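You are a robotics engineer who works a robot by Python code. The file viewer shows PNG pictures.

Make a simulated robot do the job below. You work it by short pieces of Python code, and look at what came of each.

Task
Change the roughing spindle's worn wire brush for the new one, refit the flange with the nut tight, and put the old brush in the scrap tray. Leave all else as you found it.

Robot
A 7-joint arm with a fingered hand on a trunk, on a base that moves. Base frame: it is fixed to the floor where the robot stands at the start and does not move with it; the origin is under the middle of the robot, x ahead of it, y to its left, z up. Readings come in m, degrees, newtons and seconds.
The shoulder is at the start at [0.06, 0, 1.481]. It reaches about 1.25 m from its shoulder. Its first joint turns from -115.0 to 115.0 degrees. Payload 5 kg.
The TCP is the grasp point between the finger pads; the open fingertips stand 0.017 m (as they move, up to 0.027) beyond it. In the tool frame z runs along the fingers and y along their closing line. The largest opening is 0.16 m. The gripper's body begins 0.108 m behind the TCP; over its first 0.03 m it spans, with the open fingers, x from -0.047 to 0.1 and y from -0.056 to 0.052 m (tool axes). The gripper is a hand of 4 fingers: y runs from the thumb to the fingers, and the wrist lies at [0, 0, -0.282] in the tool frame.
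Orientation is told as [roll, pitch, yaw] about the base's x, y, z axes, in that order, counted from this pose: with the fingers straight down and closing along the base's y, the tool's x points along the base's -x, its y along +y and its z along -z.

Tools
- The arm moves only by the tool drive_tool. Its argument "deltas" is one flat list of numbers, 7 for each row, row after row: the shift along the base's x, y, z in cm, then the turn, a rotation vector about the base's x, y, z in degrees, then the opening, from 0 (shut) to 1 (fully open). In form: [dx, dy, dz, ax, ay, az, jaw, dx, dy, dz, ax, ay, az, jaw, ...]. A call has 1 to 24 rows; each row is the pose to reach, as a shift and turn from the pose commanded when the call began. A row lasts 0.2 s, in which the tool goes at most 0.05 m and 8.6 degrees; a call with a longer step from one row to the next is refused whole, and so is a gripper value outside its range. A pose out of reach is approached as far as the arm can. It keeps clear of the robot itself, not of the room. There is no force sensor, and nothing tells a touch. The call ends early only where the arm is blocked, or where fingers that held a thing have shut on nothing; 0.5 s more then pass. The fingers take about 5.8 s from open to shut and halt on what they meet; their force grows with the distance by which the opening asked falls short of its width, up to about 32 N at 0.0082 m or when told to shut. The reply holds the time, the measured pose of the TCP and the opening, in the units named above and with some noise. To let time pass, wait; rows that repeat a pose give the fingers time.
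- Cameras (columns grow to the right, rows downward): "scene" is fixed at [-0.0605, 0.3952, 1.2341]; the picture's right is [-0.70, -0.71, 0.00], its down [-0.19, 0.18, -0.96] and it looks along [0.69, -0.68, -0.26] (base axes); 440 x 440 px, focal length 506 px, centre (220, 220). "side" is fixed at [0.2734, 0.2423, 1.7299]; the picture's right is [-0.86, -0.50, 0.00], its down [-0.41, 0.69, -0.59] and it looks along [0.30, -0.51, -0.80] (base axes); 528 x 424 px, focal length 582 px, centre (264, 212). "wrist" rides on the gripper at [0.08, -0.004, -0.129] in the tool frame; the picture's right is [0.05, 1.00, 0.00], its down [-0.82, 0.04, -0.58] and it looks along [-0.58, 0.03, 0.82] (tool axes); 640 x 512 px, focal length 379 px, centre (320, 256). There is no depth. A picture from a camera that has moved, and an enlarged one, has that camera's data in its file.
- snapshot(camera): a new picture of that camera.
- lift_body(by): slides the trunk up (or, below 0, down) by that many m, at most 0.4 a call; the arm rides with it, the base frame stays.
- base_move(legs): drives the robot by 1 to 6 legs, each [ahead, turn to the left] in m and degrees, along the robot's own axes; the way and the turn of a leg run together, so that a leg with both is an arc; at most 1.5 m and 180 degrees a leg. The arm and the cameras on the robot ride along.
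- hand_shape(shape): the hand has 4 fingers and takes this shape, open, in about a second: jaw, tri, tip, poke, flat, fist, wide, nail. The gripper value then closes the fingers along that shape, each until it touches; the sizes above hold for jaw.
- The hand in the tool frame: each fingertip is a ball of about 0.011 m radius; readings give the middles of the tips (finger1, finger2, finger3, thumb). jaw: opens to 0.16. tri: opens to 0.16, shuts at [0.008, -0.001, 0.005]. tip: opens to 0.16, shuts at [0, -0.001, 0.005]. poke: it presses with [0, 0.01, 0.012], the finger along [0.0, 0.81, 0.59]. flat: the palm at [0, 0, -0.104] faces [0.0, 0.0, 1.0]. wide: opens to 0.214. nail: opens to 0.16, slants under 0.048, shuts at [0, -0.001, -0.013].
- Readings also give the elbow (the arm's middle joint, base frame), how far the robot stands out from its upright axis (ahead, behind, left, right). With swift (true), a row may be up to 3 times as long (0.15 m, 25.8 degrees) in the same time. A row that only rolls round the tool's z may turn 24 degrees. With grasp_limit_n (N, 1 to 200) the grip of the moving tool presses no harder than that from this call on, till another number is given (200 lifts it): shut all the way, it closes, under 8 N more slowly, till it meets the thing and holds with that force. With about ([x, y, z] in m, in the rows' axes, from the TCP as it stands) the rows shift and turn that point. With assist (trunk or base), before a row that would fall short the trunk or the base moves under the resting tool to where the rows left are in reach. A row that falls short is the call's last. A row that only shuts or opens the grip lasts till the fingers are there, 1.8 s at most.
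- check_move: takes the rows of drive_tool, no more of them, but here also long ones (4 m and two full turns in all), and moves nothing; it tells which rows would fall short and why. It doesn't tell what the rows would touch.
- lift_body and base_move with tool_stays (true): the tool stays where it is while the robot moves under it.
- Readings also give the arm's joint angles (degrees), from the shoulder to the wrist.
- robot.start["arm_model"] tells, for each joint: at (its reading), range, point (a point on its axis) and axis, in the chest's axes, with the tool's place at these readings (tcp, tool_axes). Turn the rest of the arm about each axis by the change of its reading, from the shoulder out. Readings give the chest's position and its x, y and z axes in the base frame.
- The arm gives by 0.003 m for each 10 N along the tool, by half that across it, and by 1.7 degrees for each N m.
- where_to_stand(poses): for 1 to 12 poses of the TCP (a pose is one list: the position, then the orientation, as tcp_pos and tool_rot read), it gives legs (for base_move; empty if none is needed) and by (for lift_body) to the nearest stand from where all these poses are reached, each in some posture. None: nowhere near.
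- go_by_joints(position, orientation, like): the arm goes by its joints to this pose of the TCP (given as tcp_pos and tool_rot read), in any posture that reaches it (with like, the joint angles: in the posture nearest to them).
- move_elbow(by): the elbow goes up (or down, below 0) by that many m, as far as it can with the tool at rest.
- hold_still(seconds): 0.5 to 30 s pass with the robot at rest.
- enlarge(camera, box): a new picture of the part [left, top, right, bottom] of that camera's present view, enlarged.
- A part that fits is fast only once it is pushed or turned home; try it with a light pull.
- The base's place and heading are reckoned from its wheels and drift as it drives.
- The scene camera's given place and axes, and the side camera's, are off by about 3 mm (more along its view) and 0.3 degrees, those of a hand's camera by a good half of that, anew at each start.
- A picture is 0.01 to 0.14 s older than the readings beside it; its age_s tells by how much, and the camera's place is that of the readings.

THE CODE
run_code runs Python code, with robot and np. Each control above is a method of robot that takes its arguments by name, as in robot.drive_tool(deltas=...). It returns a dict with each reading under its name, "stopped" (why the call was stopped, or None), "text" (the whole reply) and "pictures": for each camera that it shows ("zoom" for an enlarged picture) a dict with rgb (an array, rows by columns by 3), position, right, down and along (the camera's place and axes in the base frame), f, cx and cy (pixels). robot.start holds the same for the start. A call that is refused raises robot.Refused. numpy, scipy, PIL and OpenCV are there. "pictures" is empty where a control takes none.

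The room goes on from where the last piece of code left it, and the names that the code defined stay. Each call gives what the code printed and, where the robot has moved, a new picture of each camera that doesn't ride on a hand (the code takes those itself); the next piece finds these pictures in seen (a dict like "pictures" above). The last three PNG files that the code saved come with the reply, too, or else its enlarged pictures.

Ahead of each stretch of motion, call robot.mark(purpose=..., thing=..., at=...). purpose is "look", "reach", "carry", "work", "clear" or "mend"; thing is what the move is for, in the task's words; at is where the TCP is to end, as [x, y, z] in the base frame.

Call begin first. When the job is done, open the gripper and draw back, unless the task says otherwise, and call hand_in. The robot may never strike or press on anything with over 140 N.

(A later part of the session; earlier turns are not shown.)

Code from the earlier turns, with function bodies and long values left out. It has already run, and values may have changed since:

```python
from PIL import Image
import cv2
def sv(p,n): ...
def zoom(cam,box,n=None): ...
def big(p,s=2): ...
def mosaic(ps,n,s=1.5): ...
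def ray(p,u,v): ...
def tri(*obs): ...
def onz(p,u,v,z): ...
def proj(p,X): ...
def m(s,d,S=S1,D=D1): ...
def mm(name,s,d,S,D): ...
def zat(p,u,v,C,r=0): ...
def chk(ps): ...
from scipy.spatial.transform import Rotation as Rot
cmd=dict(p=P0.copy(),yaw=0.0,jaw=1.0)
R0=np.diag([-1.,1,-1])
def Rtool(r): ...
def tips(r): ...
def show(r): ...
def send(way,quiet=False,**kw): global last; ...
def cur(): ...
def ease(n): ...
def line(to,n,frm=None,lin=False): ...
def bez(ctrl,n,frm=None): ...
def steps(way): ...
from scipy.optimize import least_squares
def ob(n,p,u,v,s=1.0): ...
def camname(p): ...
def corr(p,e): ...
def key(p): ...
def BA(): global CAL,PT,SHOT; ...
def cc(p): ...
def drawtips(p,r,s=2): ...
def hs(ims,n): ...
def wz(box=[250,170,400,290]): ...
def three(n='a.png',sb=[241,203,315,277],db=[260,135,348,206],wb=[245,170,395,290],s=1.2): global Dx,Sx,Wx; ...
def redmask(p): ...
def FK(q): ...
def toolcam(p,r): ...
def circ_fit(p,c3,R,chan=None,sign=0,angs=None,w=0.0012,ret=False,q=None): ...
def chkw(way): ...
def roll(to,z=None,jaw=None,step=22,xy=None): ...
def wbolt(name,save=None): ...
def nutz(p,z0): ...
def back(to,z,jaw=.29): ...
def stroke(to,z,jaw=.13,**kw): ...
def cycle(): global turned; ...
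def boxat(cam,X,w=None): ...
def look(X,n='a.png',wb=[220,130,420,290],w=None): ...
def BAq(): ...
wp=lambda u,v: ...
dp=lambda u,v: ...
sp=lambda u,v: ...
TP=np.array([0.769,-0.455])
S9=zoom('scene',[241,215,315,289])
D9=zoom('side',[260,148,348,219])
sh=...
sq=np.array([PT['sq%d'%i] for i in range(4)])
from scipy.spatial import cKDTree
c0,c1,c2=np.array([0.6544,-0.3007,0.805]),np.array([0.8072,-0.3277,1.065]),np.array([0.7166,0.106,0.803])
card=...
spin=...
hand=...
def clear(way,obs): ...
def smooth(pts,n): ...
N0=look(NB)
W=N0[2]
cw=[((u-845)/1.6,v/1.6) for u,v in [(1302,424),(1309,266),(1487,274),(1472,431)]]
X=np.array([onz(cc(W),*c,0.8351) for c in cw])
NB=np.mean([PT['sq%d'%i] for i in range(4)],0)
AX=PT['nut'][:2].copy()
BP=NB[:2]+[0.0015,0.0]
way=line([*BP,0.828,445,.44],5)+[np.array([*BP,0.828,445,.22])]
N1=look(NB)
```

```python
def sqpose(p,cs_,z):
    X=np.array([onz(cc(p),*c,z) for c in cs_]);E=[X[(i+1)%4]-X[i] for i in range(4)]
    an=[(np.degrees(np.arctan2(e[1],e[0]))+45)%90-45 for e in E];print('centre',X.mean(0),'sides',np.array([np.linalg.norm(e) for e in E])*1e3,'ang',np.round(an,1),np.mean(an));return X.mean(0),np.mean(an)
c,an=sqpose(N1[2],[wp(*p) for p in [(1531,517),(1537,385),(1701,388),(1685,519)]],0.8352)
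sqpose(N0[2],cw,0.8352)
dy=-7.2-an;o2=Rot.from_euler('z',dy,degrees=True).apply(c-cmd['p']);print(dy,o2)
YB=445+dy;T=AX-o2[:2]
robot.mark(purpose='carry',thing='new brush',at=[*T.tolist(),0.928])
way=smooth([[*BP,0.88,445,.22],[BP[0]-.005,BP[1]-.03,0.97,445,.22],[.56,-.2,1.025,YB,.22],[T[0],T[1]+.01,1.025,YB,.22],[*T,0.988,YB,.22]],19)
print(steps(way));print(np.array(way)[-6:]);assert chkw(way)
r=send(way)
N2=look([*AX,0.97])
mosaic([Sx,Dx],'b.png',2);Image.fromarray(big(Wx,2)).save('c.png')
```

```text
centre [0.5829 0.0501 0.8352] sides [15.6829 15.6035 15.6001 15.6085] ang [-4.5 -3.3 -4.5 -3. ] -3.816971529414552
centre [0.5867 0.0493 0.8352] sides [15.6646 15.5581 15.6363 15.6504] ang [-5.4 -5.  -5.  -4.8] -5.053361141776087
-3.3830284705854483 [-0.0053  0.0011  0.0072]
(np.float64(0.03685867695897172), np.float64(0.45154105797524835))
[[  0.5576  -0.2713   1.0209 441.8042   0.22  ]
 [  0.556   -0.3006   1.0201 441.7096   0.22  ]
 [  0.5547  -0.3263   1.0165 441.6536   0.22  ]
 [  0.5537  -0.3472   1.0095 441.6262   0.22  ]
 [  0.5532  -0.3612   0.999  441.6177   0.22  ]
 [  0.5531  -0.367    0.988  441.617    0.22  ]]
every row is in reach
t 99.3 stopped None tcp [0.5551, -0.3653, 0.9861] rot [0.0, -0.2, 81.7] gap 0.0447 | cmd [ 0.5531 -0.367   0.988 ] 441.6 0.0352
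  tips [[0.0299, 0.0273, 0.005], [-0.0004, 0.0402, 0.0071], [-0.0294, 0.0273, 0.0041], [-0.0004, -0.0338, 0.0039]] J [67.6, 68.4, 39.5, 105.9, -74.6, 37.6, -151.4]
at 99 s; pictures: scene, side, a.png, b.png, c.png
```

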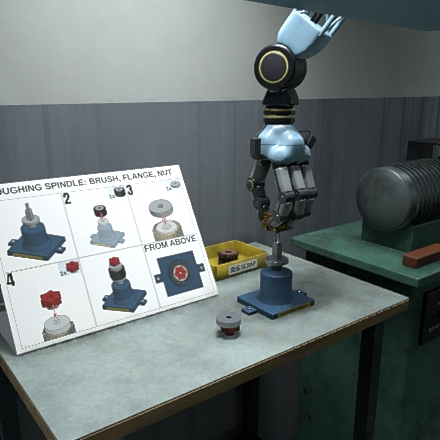

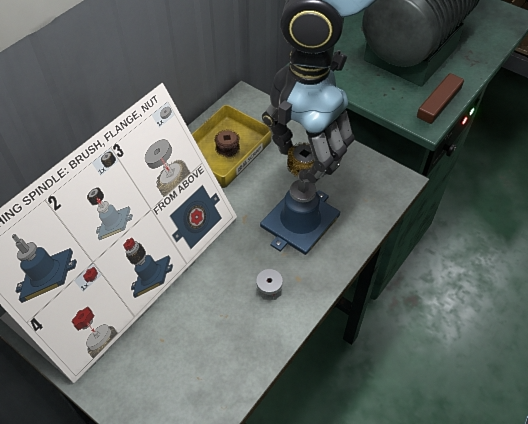

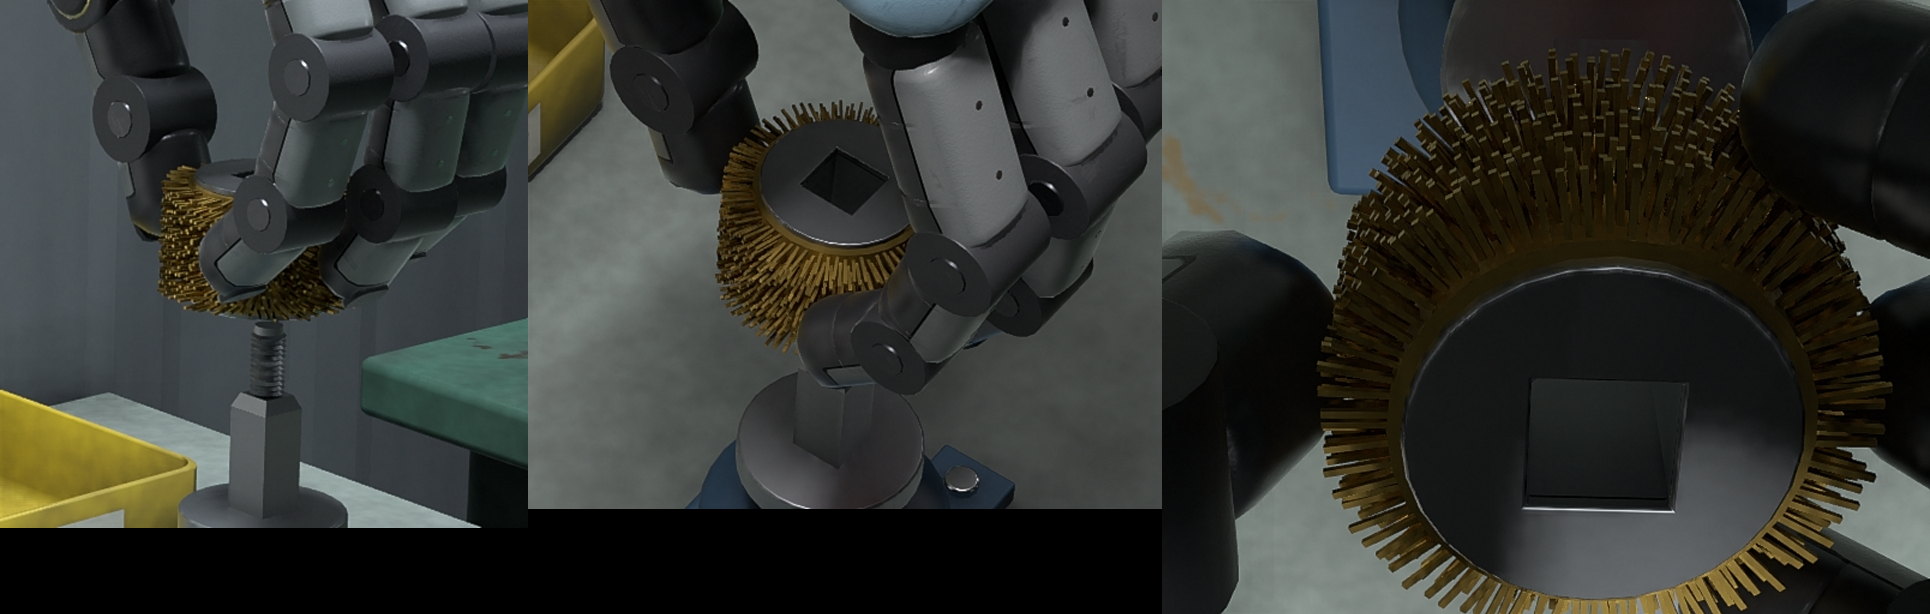

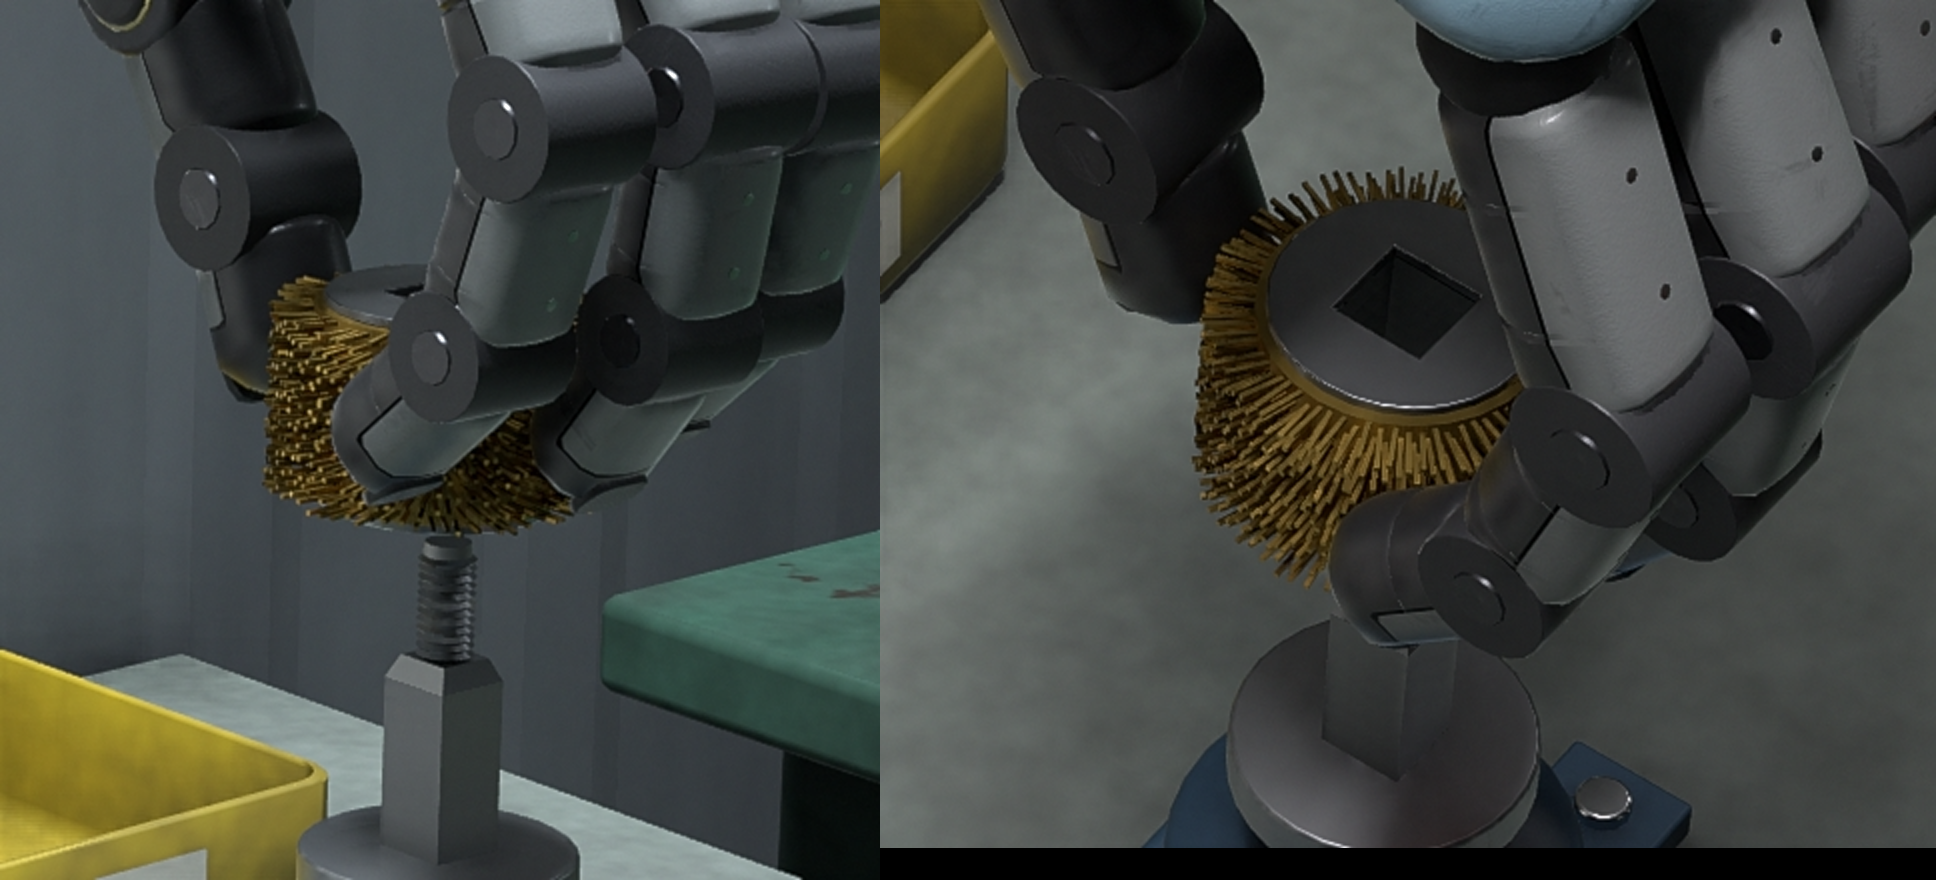

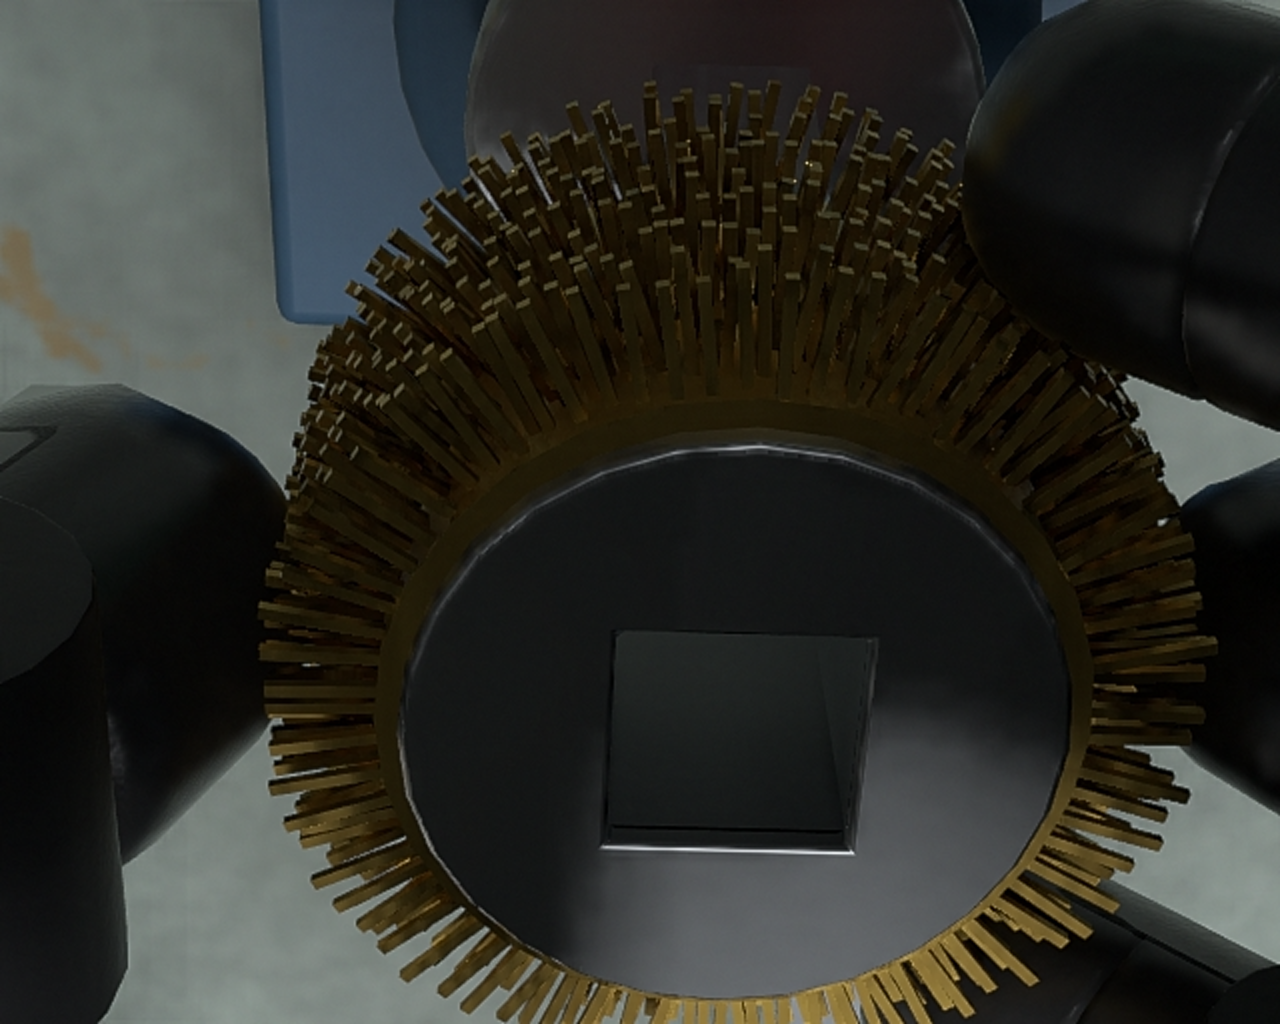

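```python
def fitbody(obs,x0,static=(),tiltsig=5):
    """obs: (pic, model point, u, v); x0: x,y,z,rx,ry,yaw"""
    def cams(p,x): 
        c=camname(p);return corr(p,CAL[c]+(x[6:12] if c=='wrist' else 0))
    def body(x): return np.array(x0[:3])+x[:3]*1e-3,Rot.from_rotvec(np.radians([x[3],x[4],0]))*Rot.from_euler('z',x0[5]+x[5],degrees=True)
    def f(x):
        t,R=body(x);r=[]
        for p,M,u,v in obs: r+=list((proj(cams(p,x),t+R.apply(M))-[u,v])/0.5)
        for p,X,u,v in static: r+=list((proj(cams(p,x),X)-[u,v])/1.0)
        return np.r_[r,x[6:9]/.8,x[9:12]/.15,x[3:5]/tiltsig]
    o=least_squares(f,np.zeros(12));t,R=body(o.x);sdv=np.sqrt(np.diag(np.linalg.inv(o.jac.T@o.jac)))
    print('centre',t,'off axis mm',(t[:2]-AX)*1e3,'tilt',o.x[3:5],'yaw',x0[5]+o.x[5],'sd',sdv[:6].round(2),'cost',2*o.cost,'shot',o.x[6:].round(2));return t,R
h=0.0078;SQ=[[h,h,0],[h,-h,0],[-h,-h,0],[-h,h,0]]
S_,D_,W_=N2
obs=[(D_,M,(u-880)/2,v/2) for M,(u,v) in zip(SQ,[(1333,308),(1394,244),(1482,296),(1421,360)])]+[(W_,M,u/2,v/2) for M,(u,v) in zip(SQ,[(600,849),(613,629),(879,637),(856,854)])]+[(S_,SQ[0],387/2,292/2)]
o=wbolt('bolt2')
t,R=fitbody(obs,[*AX,0.994,0,0,-7],[(o[0],PT['bolt2'],*o[1])] if o else [])
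print('bottom',t+R.apply([0,0,-.036]),(t+R.apply([0,0,-.036]))[:2]-AX)
def overlay(p,curves,s=1.2,e=None):
    im=big(p,s);q=cc(p) if e is None else e
    for C_ in curves: cv2.polylines(im,[(proj(q,C_)*s*16-8).astype(np.int32)],False,(0,255,0),1,cv2.LINE_AA,4)
    return im
def ring(t,R,r_,z): a=np.linspace(0,2*np.pi,73);return t+R.apply(np.c_[r_*np.cos(a),r_*np.sin(a),a*0+z])
cv=[ring(t,R,.0195,0),ring(t,R,.029,-.003),ring(t,R,.029,-.033),ring(t,R,.0195,-.036)]
hs([overlay(S_,cv,2),overlay(D_,cv,2)],'a.png')
```

```text
out [334.2863  -2.4872]
centre [ 0.5502 -0.3664  0.9947] off axis mm [ 2.3596 -0.5558] tilt [ 0.7734 -1.6113] yaw -7.966596698307251 sd [0.12 0.2  0.22 0.41 0.41 0.21] cost 94.62419290573244 shot [-0.66 -1.84 -0.74  0.15 -0.02 -0.1 ]
bottom [ 0.5512 -0.3659  0.9587] [ 0.0034 -0.0001]
at 99 s; pictures: a.png
```

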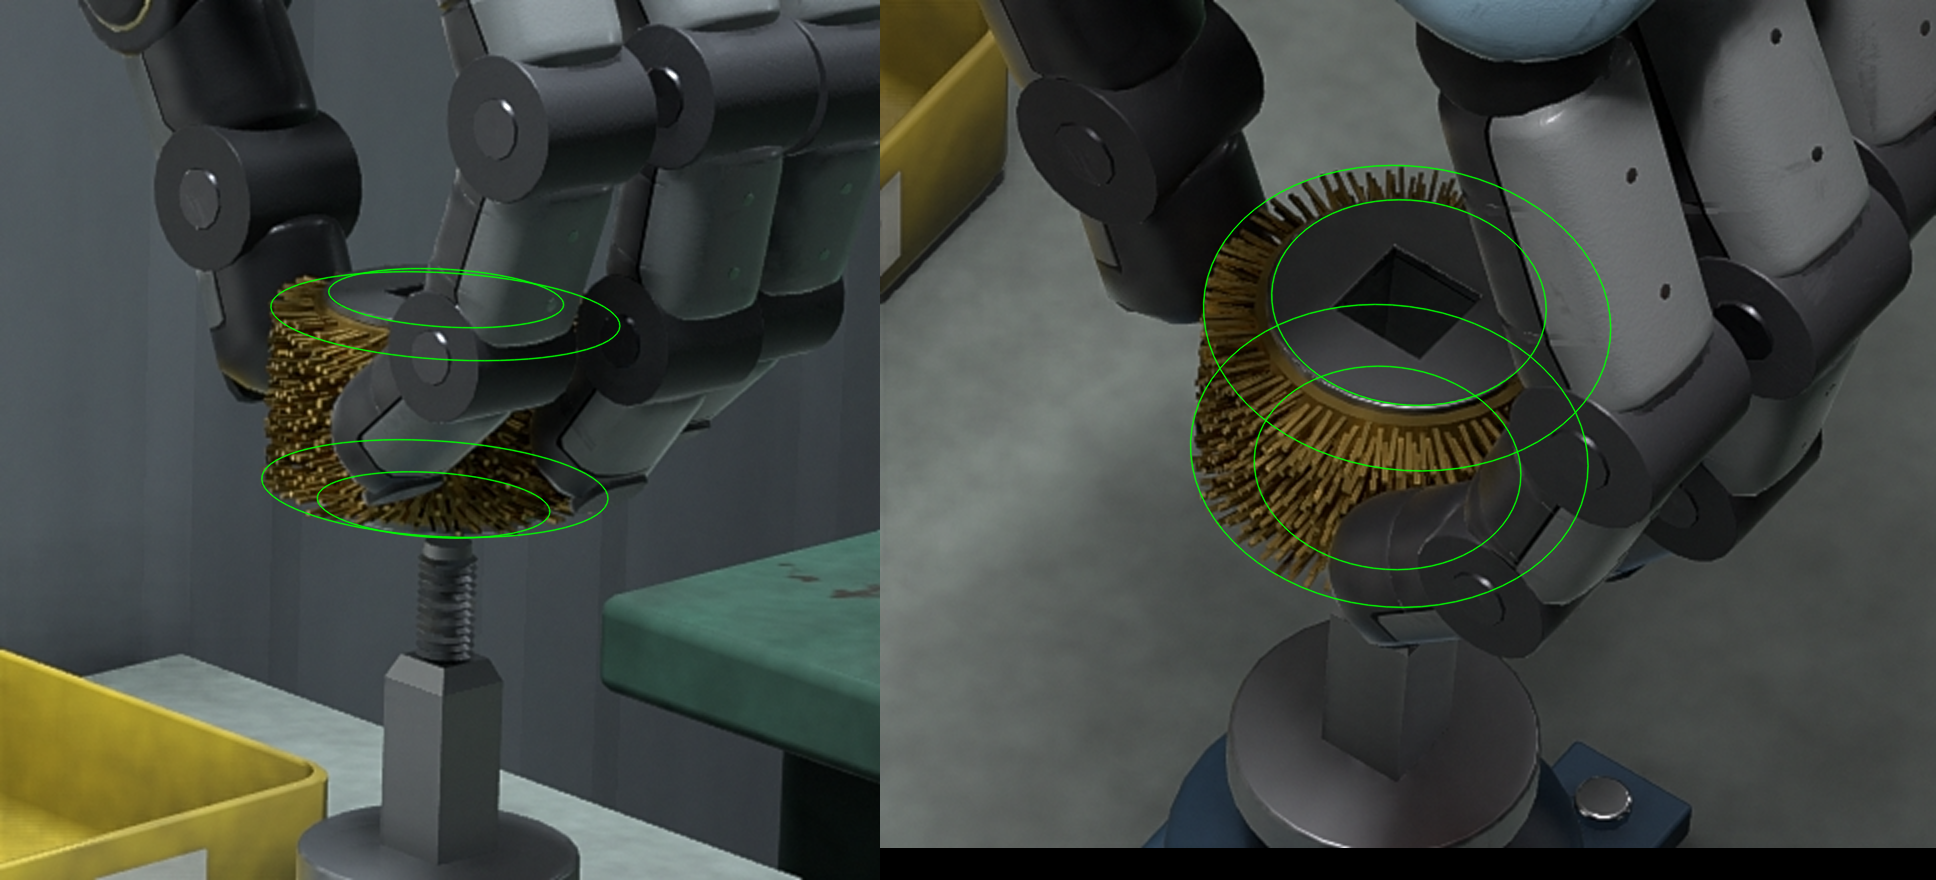

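```python
T=cmd['p'][:2]+[-.0026,.0002];YB=cmd['yaw']+0.7
robot.mark(purpose='carry',thing='new brush',at=[*T.tolist(),0.928])
r=send([[*T,z,YB,.22] for z in (0.9865,0.984,0.980,0.975,0.970,0.9665)])
N3=look([*AX,0.95])
mosaic([Sx,Dx],'b.png',2);Image.fromarray(big(Wx,2)).save('c.png')
```

```text
t 100.7 stopped None tcp [0.5513, -0.3662, 0.9662] rot [0.0, -0.3, 82.2] gap 0.0447 | cmd [ 0.5505 -0.3668  0.9665] 442.3 0.0352
  tips [[0.0299, 0.0273, 0.005], [-0.0004, 0.0402, 0.0071], [-0.0294, 0.0273, 0.0041], [-0.0004, -0.0338, 0.0039]] J [66.8, 70.1, 37.8, 105.0, -76.3, 36.1, -150.8]
at 101 s; pictures: scene, side, a.png, b.png, c.png
```

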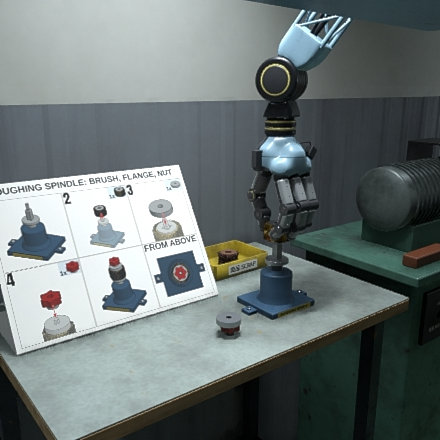

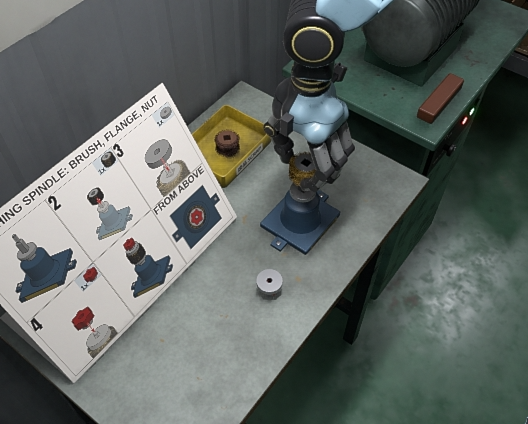

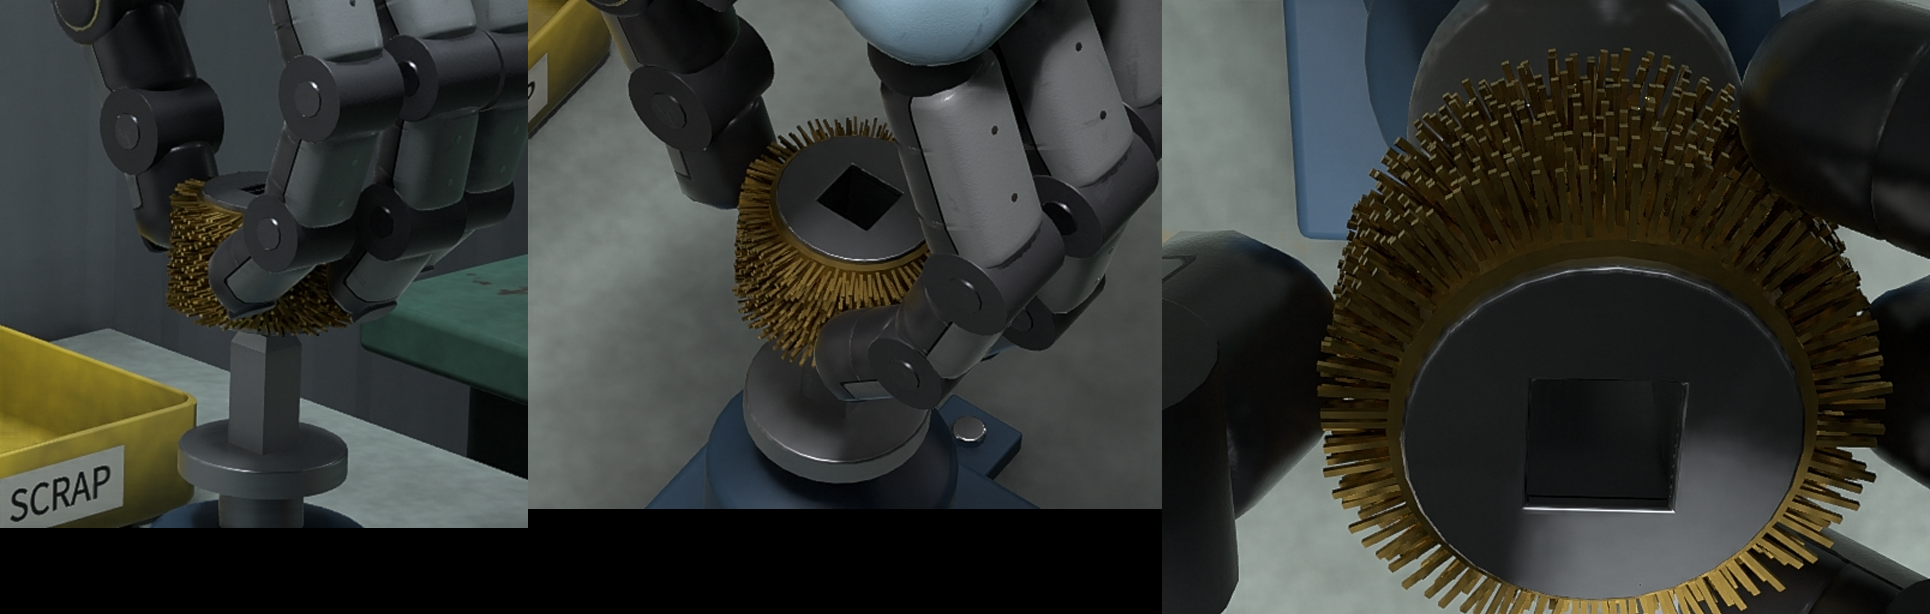

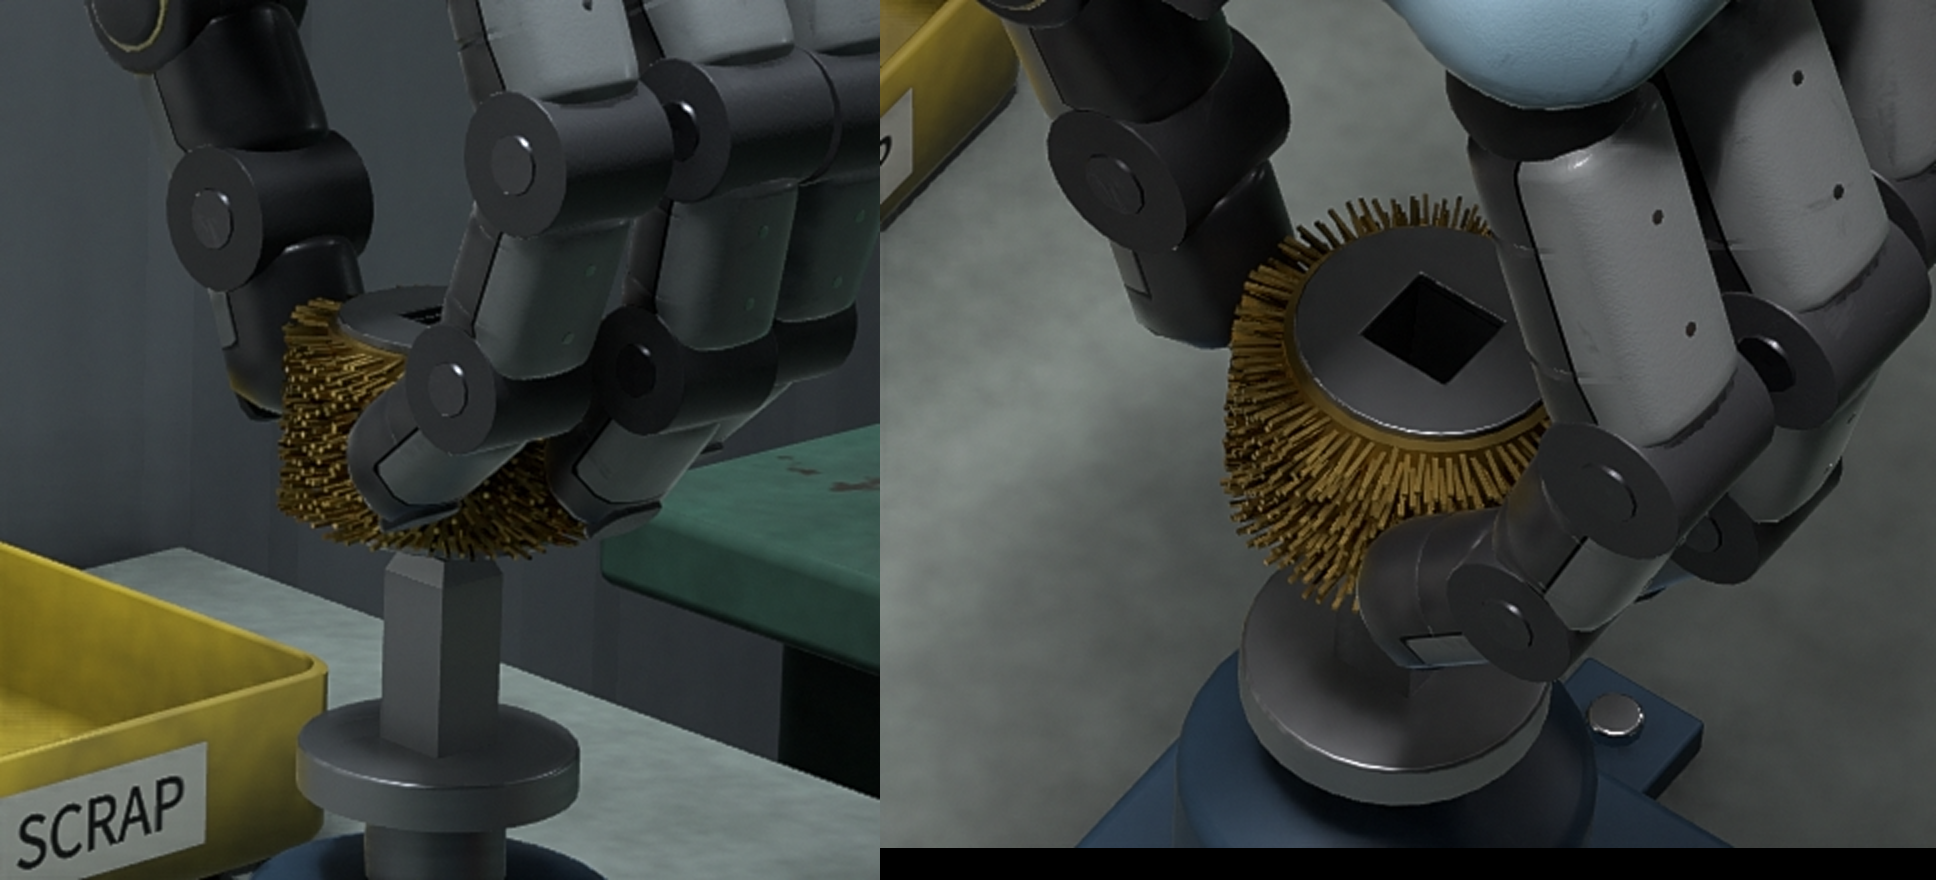

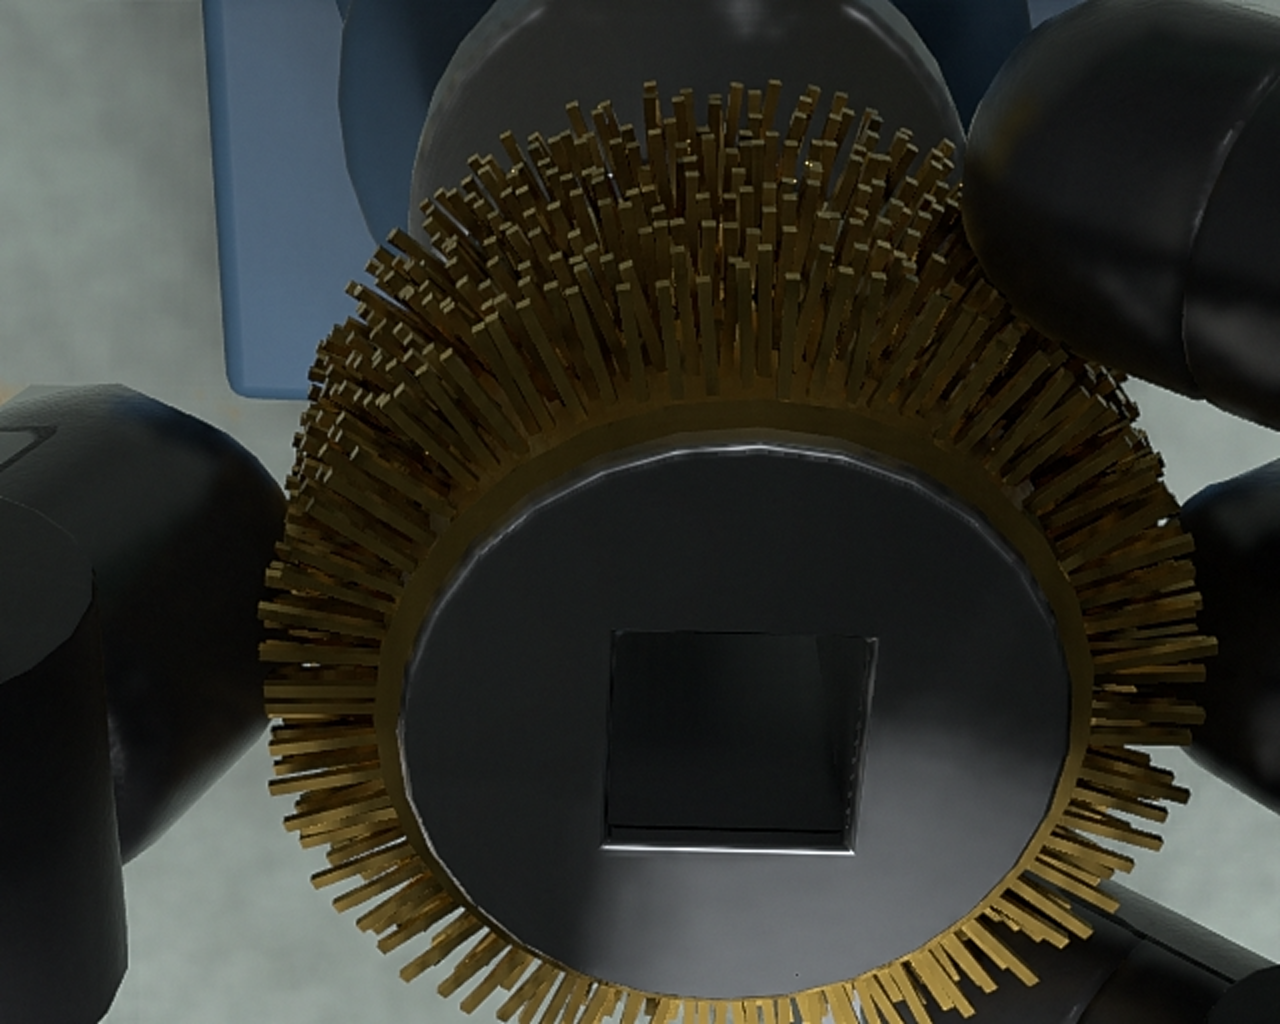

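```python
S_,D_,W_=N3
h=0.00775;SQ=[[h,h,0],[h,-h,0],[-h,-h,0],[-h,h,0]]
obs=[(D_,M,(u-880)/2,v/2) for M,(u,v) in zip(SQ,[(1360,335),(1421,270),(1507,321),(1446,386)])]+[(W_,M,u/2,v/2) for M,(u,v) in zip(SQ,[(600,849),(613,629),(879,637),(856,854)])]+[(S_,SQ[0],399/2,314/2)]
t,R=fitbody(obs,[*AX,0.974,0,0,-7],tiltsig=1)
print(tri((cc(D_),240,167.5),(cc(S_),199.5,157)),t+R.apply(SQ[0]))
e=t[:2]-AX
assert np.abs(e).max()<0.0013
T=cmd['p'][:2]-e*0.6
r=send([[*T,z,YB,.22] for z in (0.9645,0.962,0.9595,0.957,0.954,0.950,0.945)])
N4=look([*AX,0.94])
```

```text
centre [ 0.5466 -0.3665  0.9731] off axis mm [-1.1949 -0.6603] tilt [ 0.5289 -1.456 ] yaw -7.614103974545002 sd [0.12 0.2  0.22 0.38 0.38 0.21] cost 56.49989691947377 shot [ 0.14 -0.42 -0.09  0.07  0.03 -0.02]
(array([ 0.5548, -0.3599,  0.9736]), [0.00048700817700316054, 0.0004870081770033003]) [ 0.5553 -0.3599  0.9734]
t 102.5 stopped None tcp [0.55, -0.366, 0.9454] rot [0.0, -0.3, 82.2] gap 0.0446 | cmd [ 0.5512 -0.3664  0.945 ] 442.3 0.0352
  tips [[0.0299, 0.0273, 0.005], [-0.0004, 0.0402, 0.0071], [-0.0294, 0.0273, 0.0041], [-0.0004, -0.0338, 0.0039]] J [66.2, 72.1, 37.0, 103.7, -77.8, 35.7, -150.1]
at 103 s; pictures: scene, side, a.png
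```

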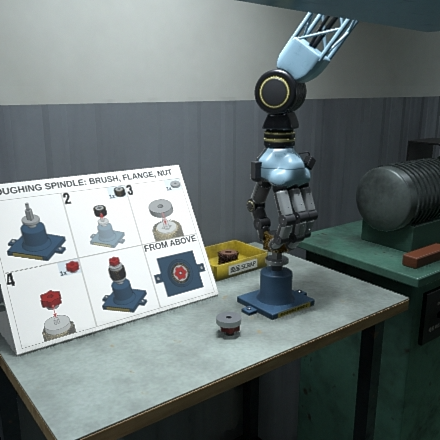

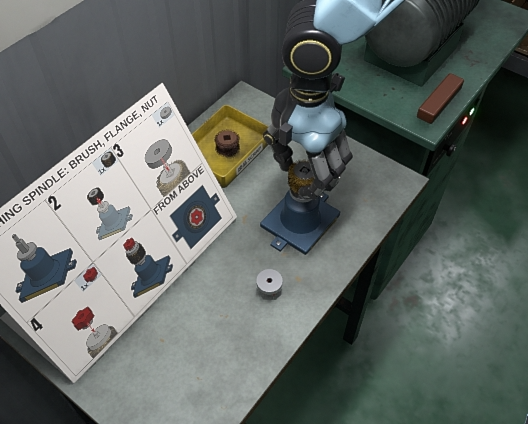

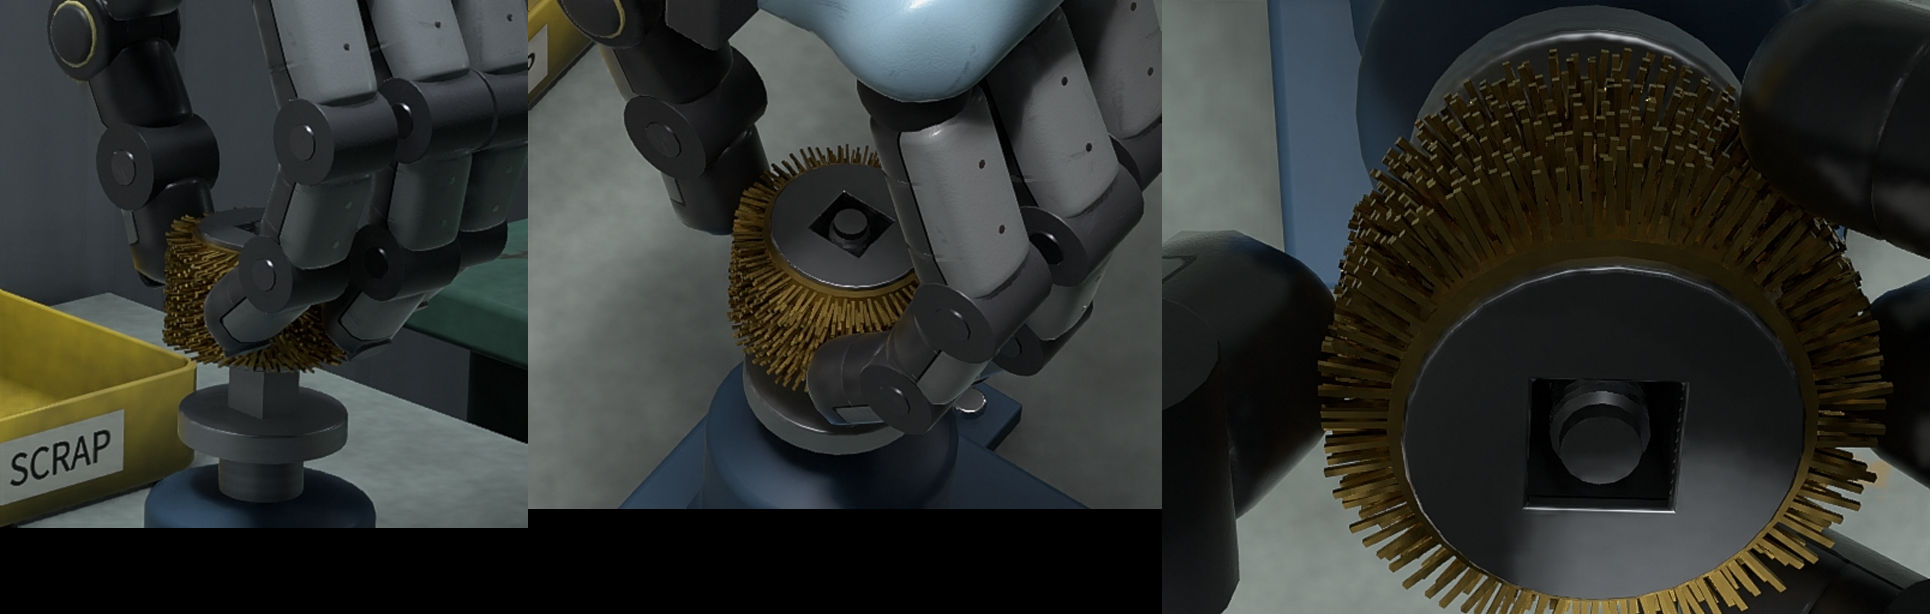

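```python
robot.mark(purpose='work',thing='new brush',at=[*T.tolist(),0.927])
r=send([[*T,z,YB,.22] for z in (0.942,0.937,0.932,0.9285,0.9265,0.925)])
N5=look([*AX,0.93])
mosaic([Sx,Dx],'b.png',2)
```

```text
t 103.9 stopped None tcp [0.5525, -0.3657, 0.9274] rot [0.1, -0.2, 82.1] gap 0.0446 | cmd [ 0.5512 -0.3664  0.925 ] 442.3 0.0352
  tips [[0.0303, 0.0263, 0.0042], [-0.0004, 0.0402, 0.0071], [-0.0294, 0.0273, 0.0041], [-0.0004, -0.0338, 0.0039]] J [65.4, 73.5, 35.8, 102.5, -78.7, 34.8, -149.5]
at 104 s; pictures: scene, side, a.png, b.png
```

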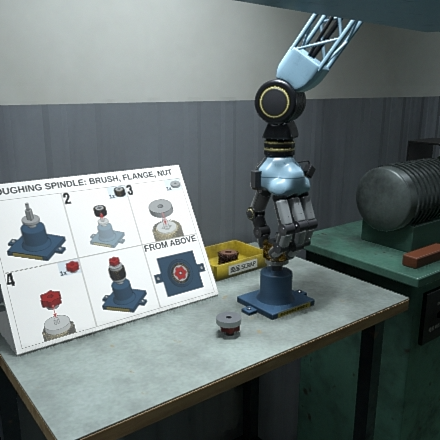

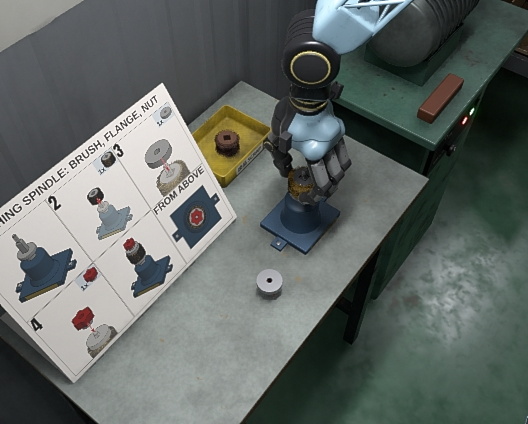

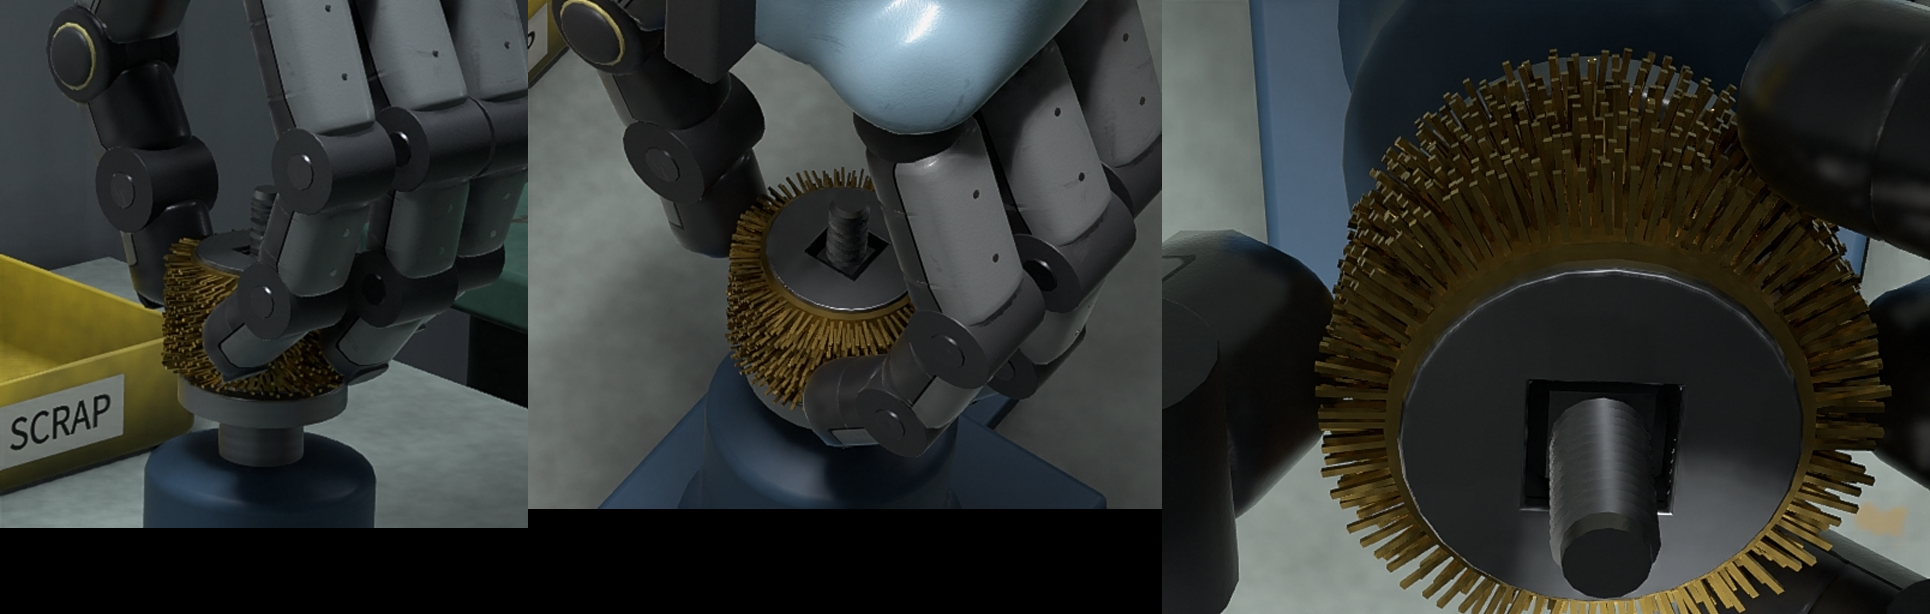

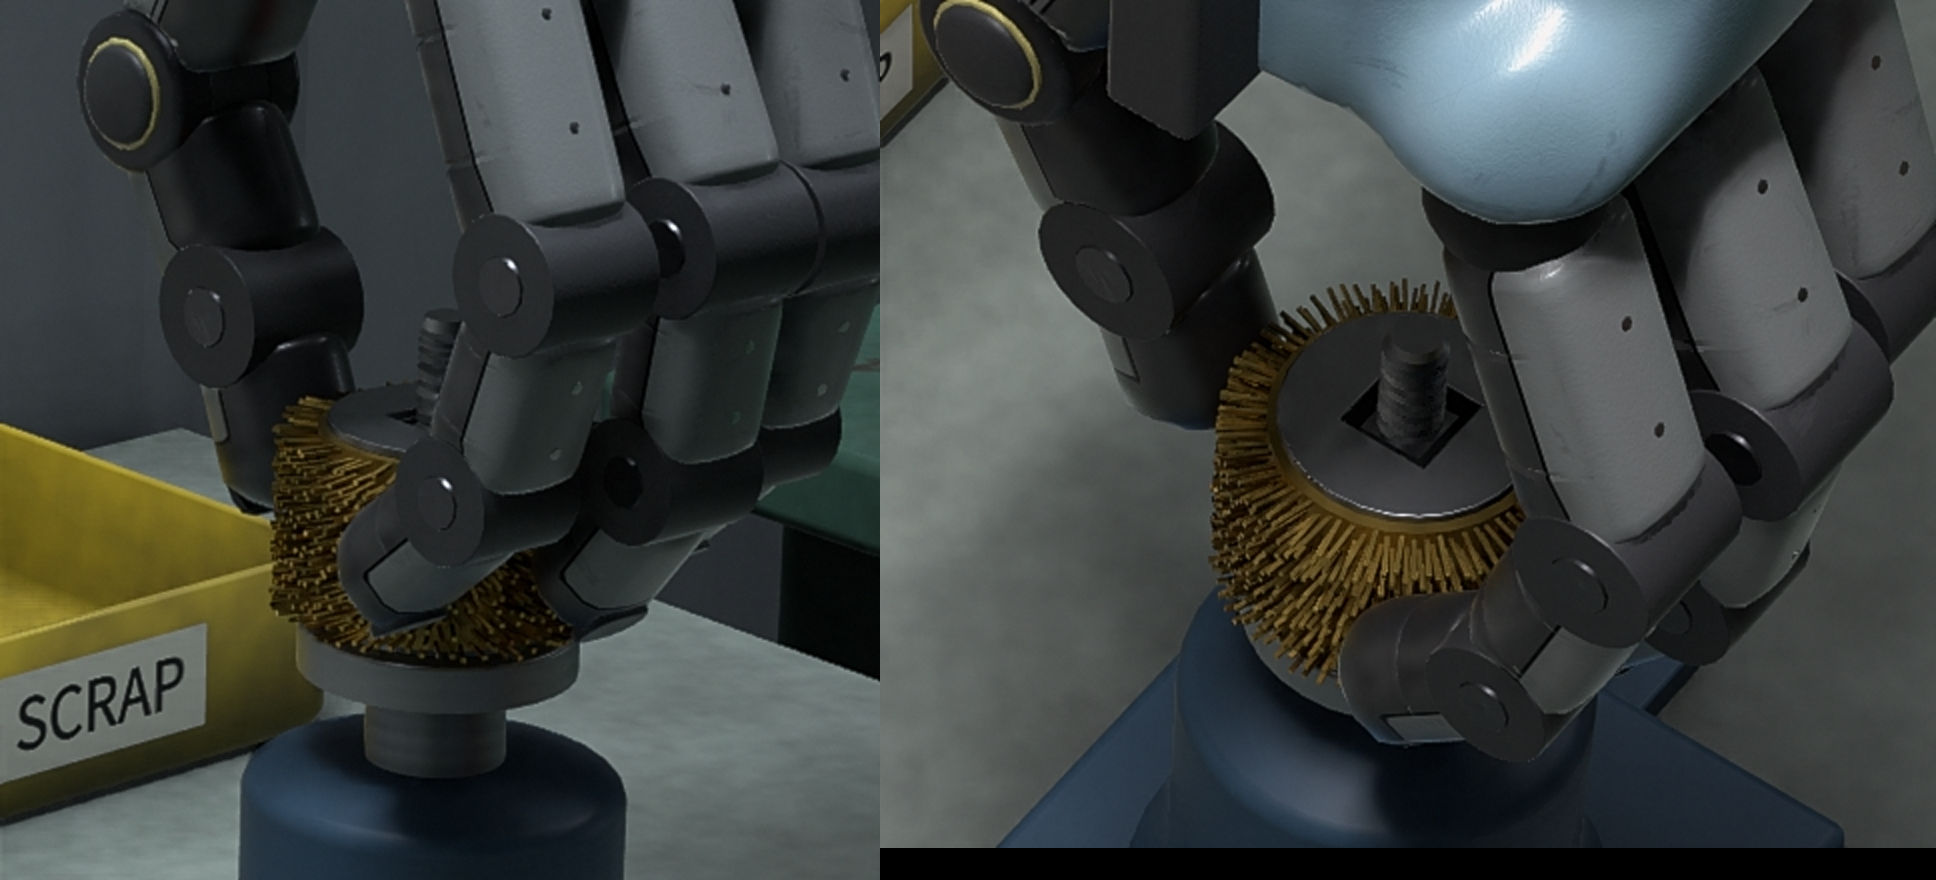

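```python
D_=N5[1];ctr=((1339+1483)/2-880)/2,(418+405)/4
zt=zat(cc(D_),*ctr,AX);print('brush top',zt,zat(cc(N5[0]),386/2,415/2,AX+[.0086,.0067]))
assert abs(zt-0.9346)<0.001
robot.mark(purpose='clear',thing='new brush',at=[*T.tolist(),0.927])
r=send([[*T,0.925,YB,.43]])
FP=PT['fl2'][:2]+[0.002,-0.0002]
robot.mark(purpose='reach',thing='flange',at=[*FP.tolist(),0.835])
way=smooth([[*T,0.97,443,.45],[T[0],T[1]+.01,1.015,443,.45],[FP[0],FP[1]-.02,1.02,443,.42],[FP[0],FP[1]+.006,0.93,443,.39],[*FP,0.848,443,.38]],15)
way+=[np.array([*FP,z,443,.37]) for z in (0.840,0.836)]
print(steps(way));print(np.array(way)[:,:3]);assert chkw(way)
r=send(way)
F4=look(PT['fl2'])
S9=zoom('scene',[241,215,315,289]);D9=zoom('side',[260,148,348,219]);mosaic([S9,D9],'b.png',2)
```

```text
brush top 0.9353086897850974 0.9349640949449505
t 105.6 stopped None tcp [0.552, -0.3667, 0.9228] rot [0.0, -0.3, 82.1] gap 0.0693 | cmd [ 0.5512 -0.3664  0.925 ] 442.3 0.0688
  tips [[0.03, 0.044, 0.0062], [0.0007, 0.0484, 0.006], [-0.0299, 0.0446, 0.0059], [-0.0006, -0.0472, 0.0044]] J [65.3, 73.7, 35.6, 102.4, -78.9, 34.5, -149.3]
(np.float64(0.030899585550158037), np.float64(0.2084821053746282))
[[ 0.5512 -0.3662  0.9361]
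 [ 0.5512 -0.3654  0.9525]
 [ 0.5508 -0.362   0.9731]
 [ 0.5494 -0.3507  0.9946]
 [ 0.5457 -0.3276  1.0084]
 [ 0.5408 -0.299   1.0133]
 [ 0.5358 -0.269   1.0103]
 [ 0.5315 -0.2412  0.9977]
 [ 0.529  -0.2209  0.975 ]
 [ 0.5279 -0.2099  0.9479]
 [ 0.5275 -0.2048  0.9209]
 [ 0.5274 -0.2031  0.8964]
 [ 0.5273 -0.203   0.8755]
 [ 0.5273 -0.2036  0.8591]
 [ 0.5273 -0.2043  0.848 ]
 [ 0.5273 -0.2043  0.84  ]
 [ 0.5273 -0.2043  0.836 ]]
every row is in reach
t 109.4 stopped None tcp [0.5257, -0.2053, 0.8359] rot [-0.1, -0.2, 83.1] gap 0.0598 | cmd [ 0.5273 -0.2043  0.836 ] 443.0 0.0592
  tips [[0.0301, 0.04, 0.0061], [-0.0001, 0.0404, 0.0066], [-0.0295, 0.0413, 0.0057], [-0.0002, -0.0422, 0.0034]] J [52.8, 80.7, 30.2, 110.1, -105.8, 30.9, -112.3]
at 109 s; pictures: scene, side, a.png, b.png
```

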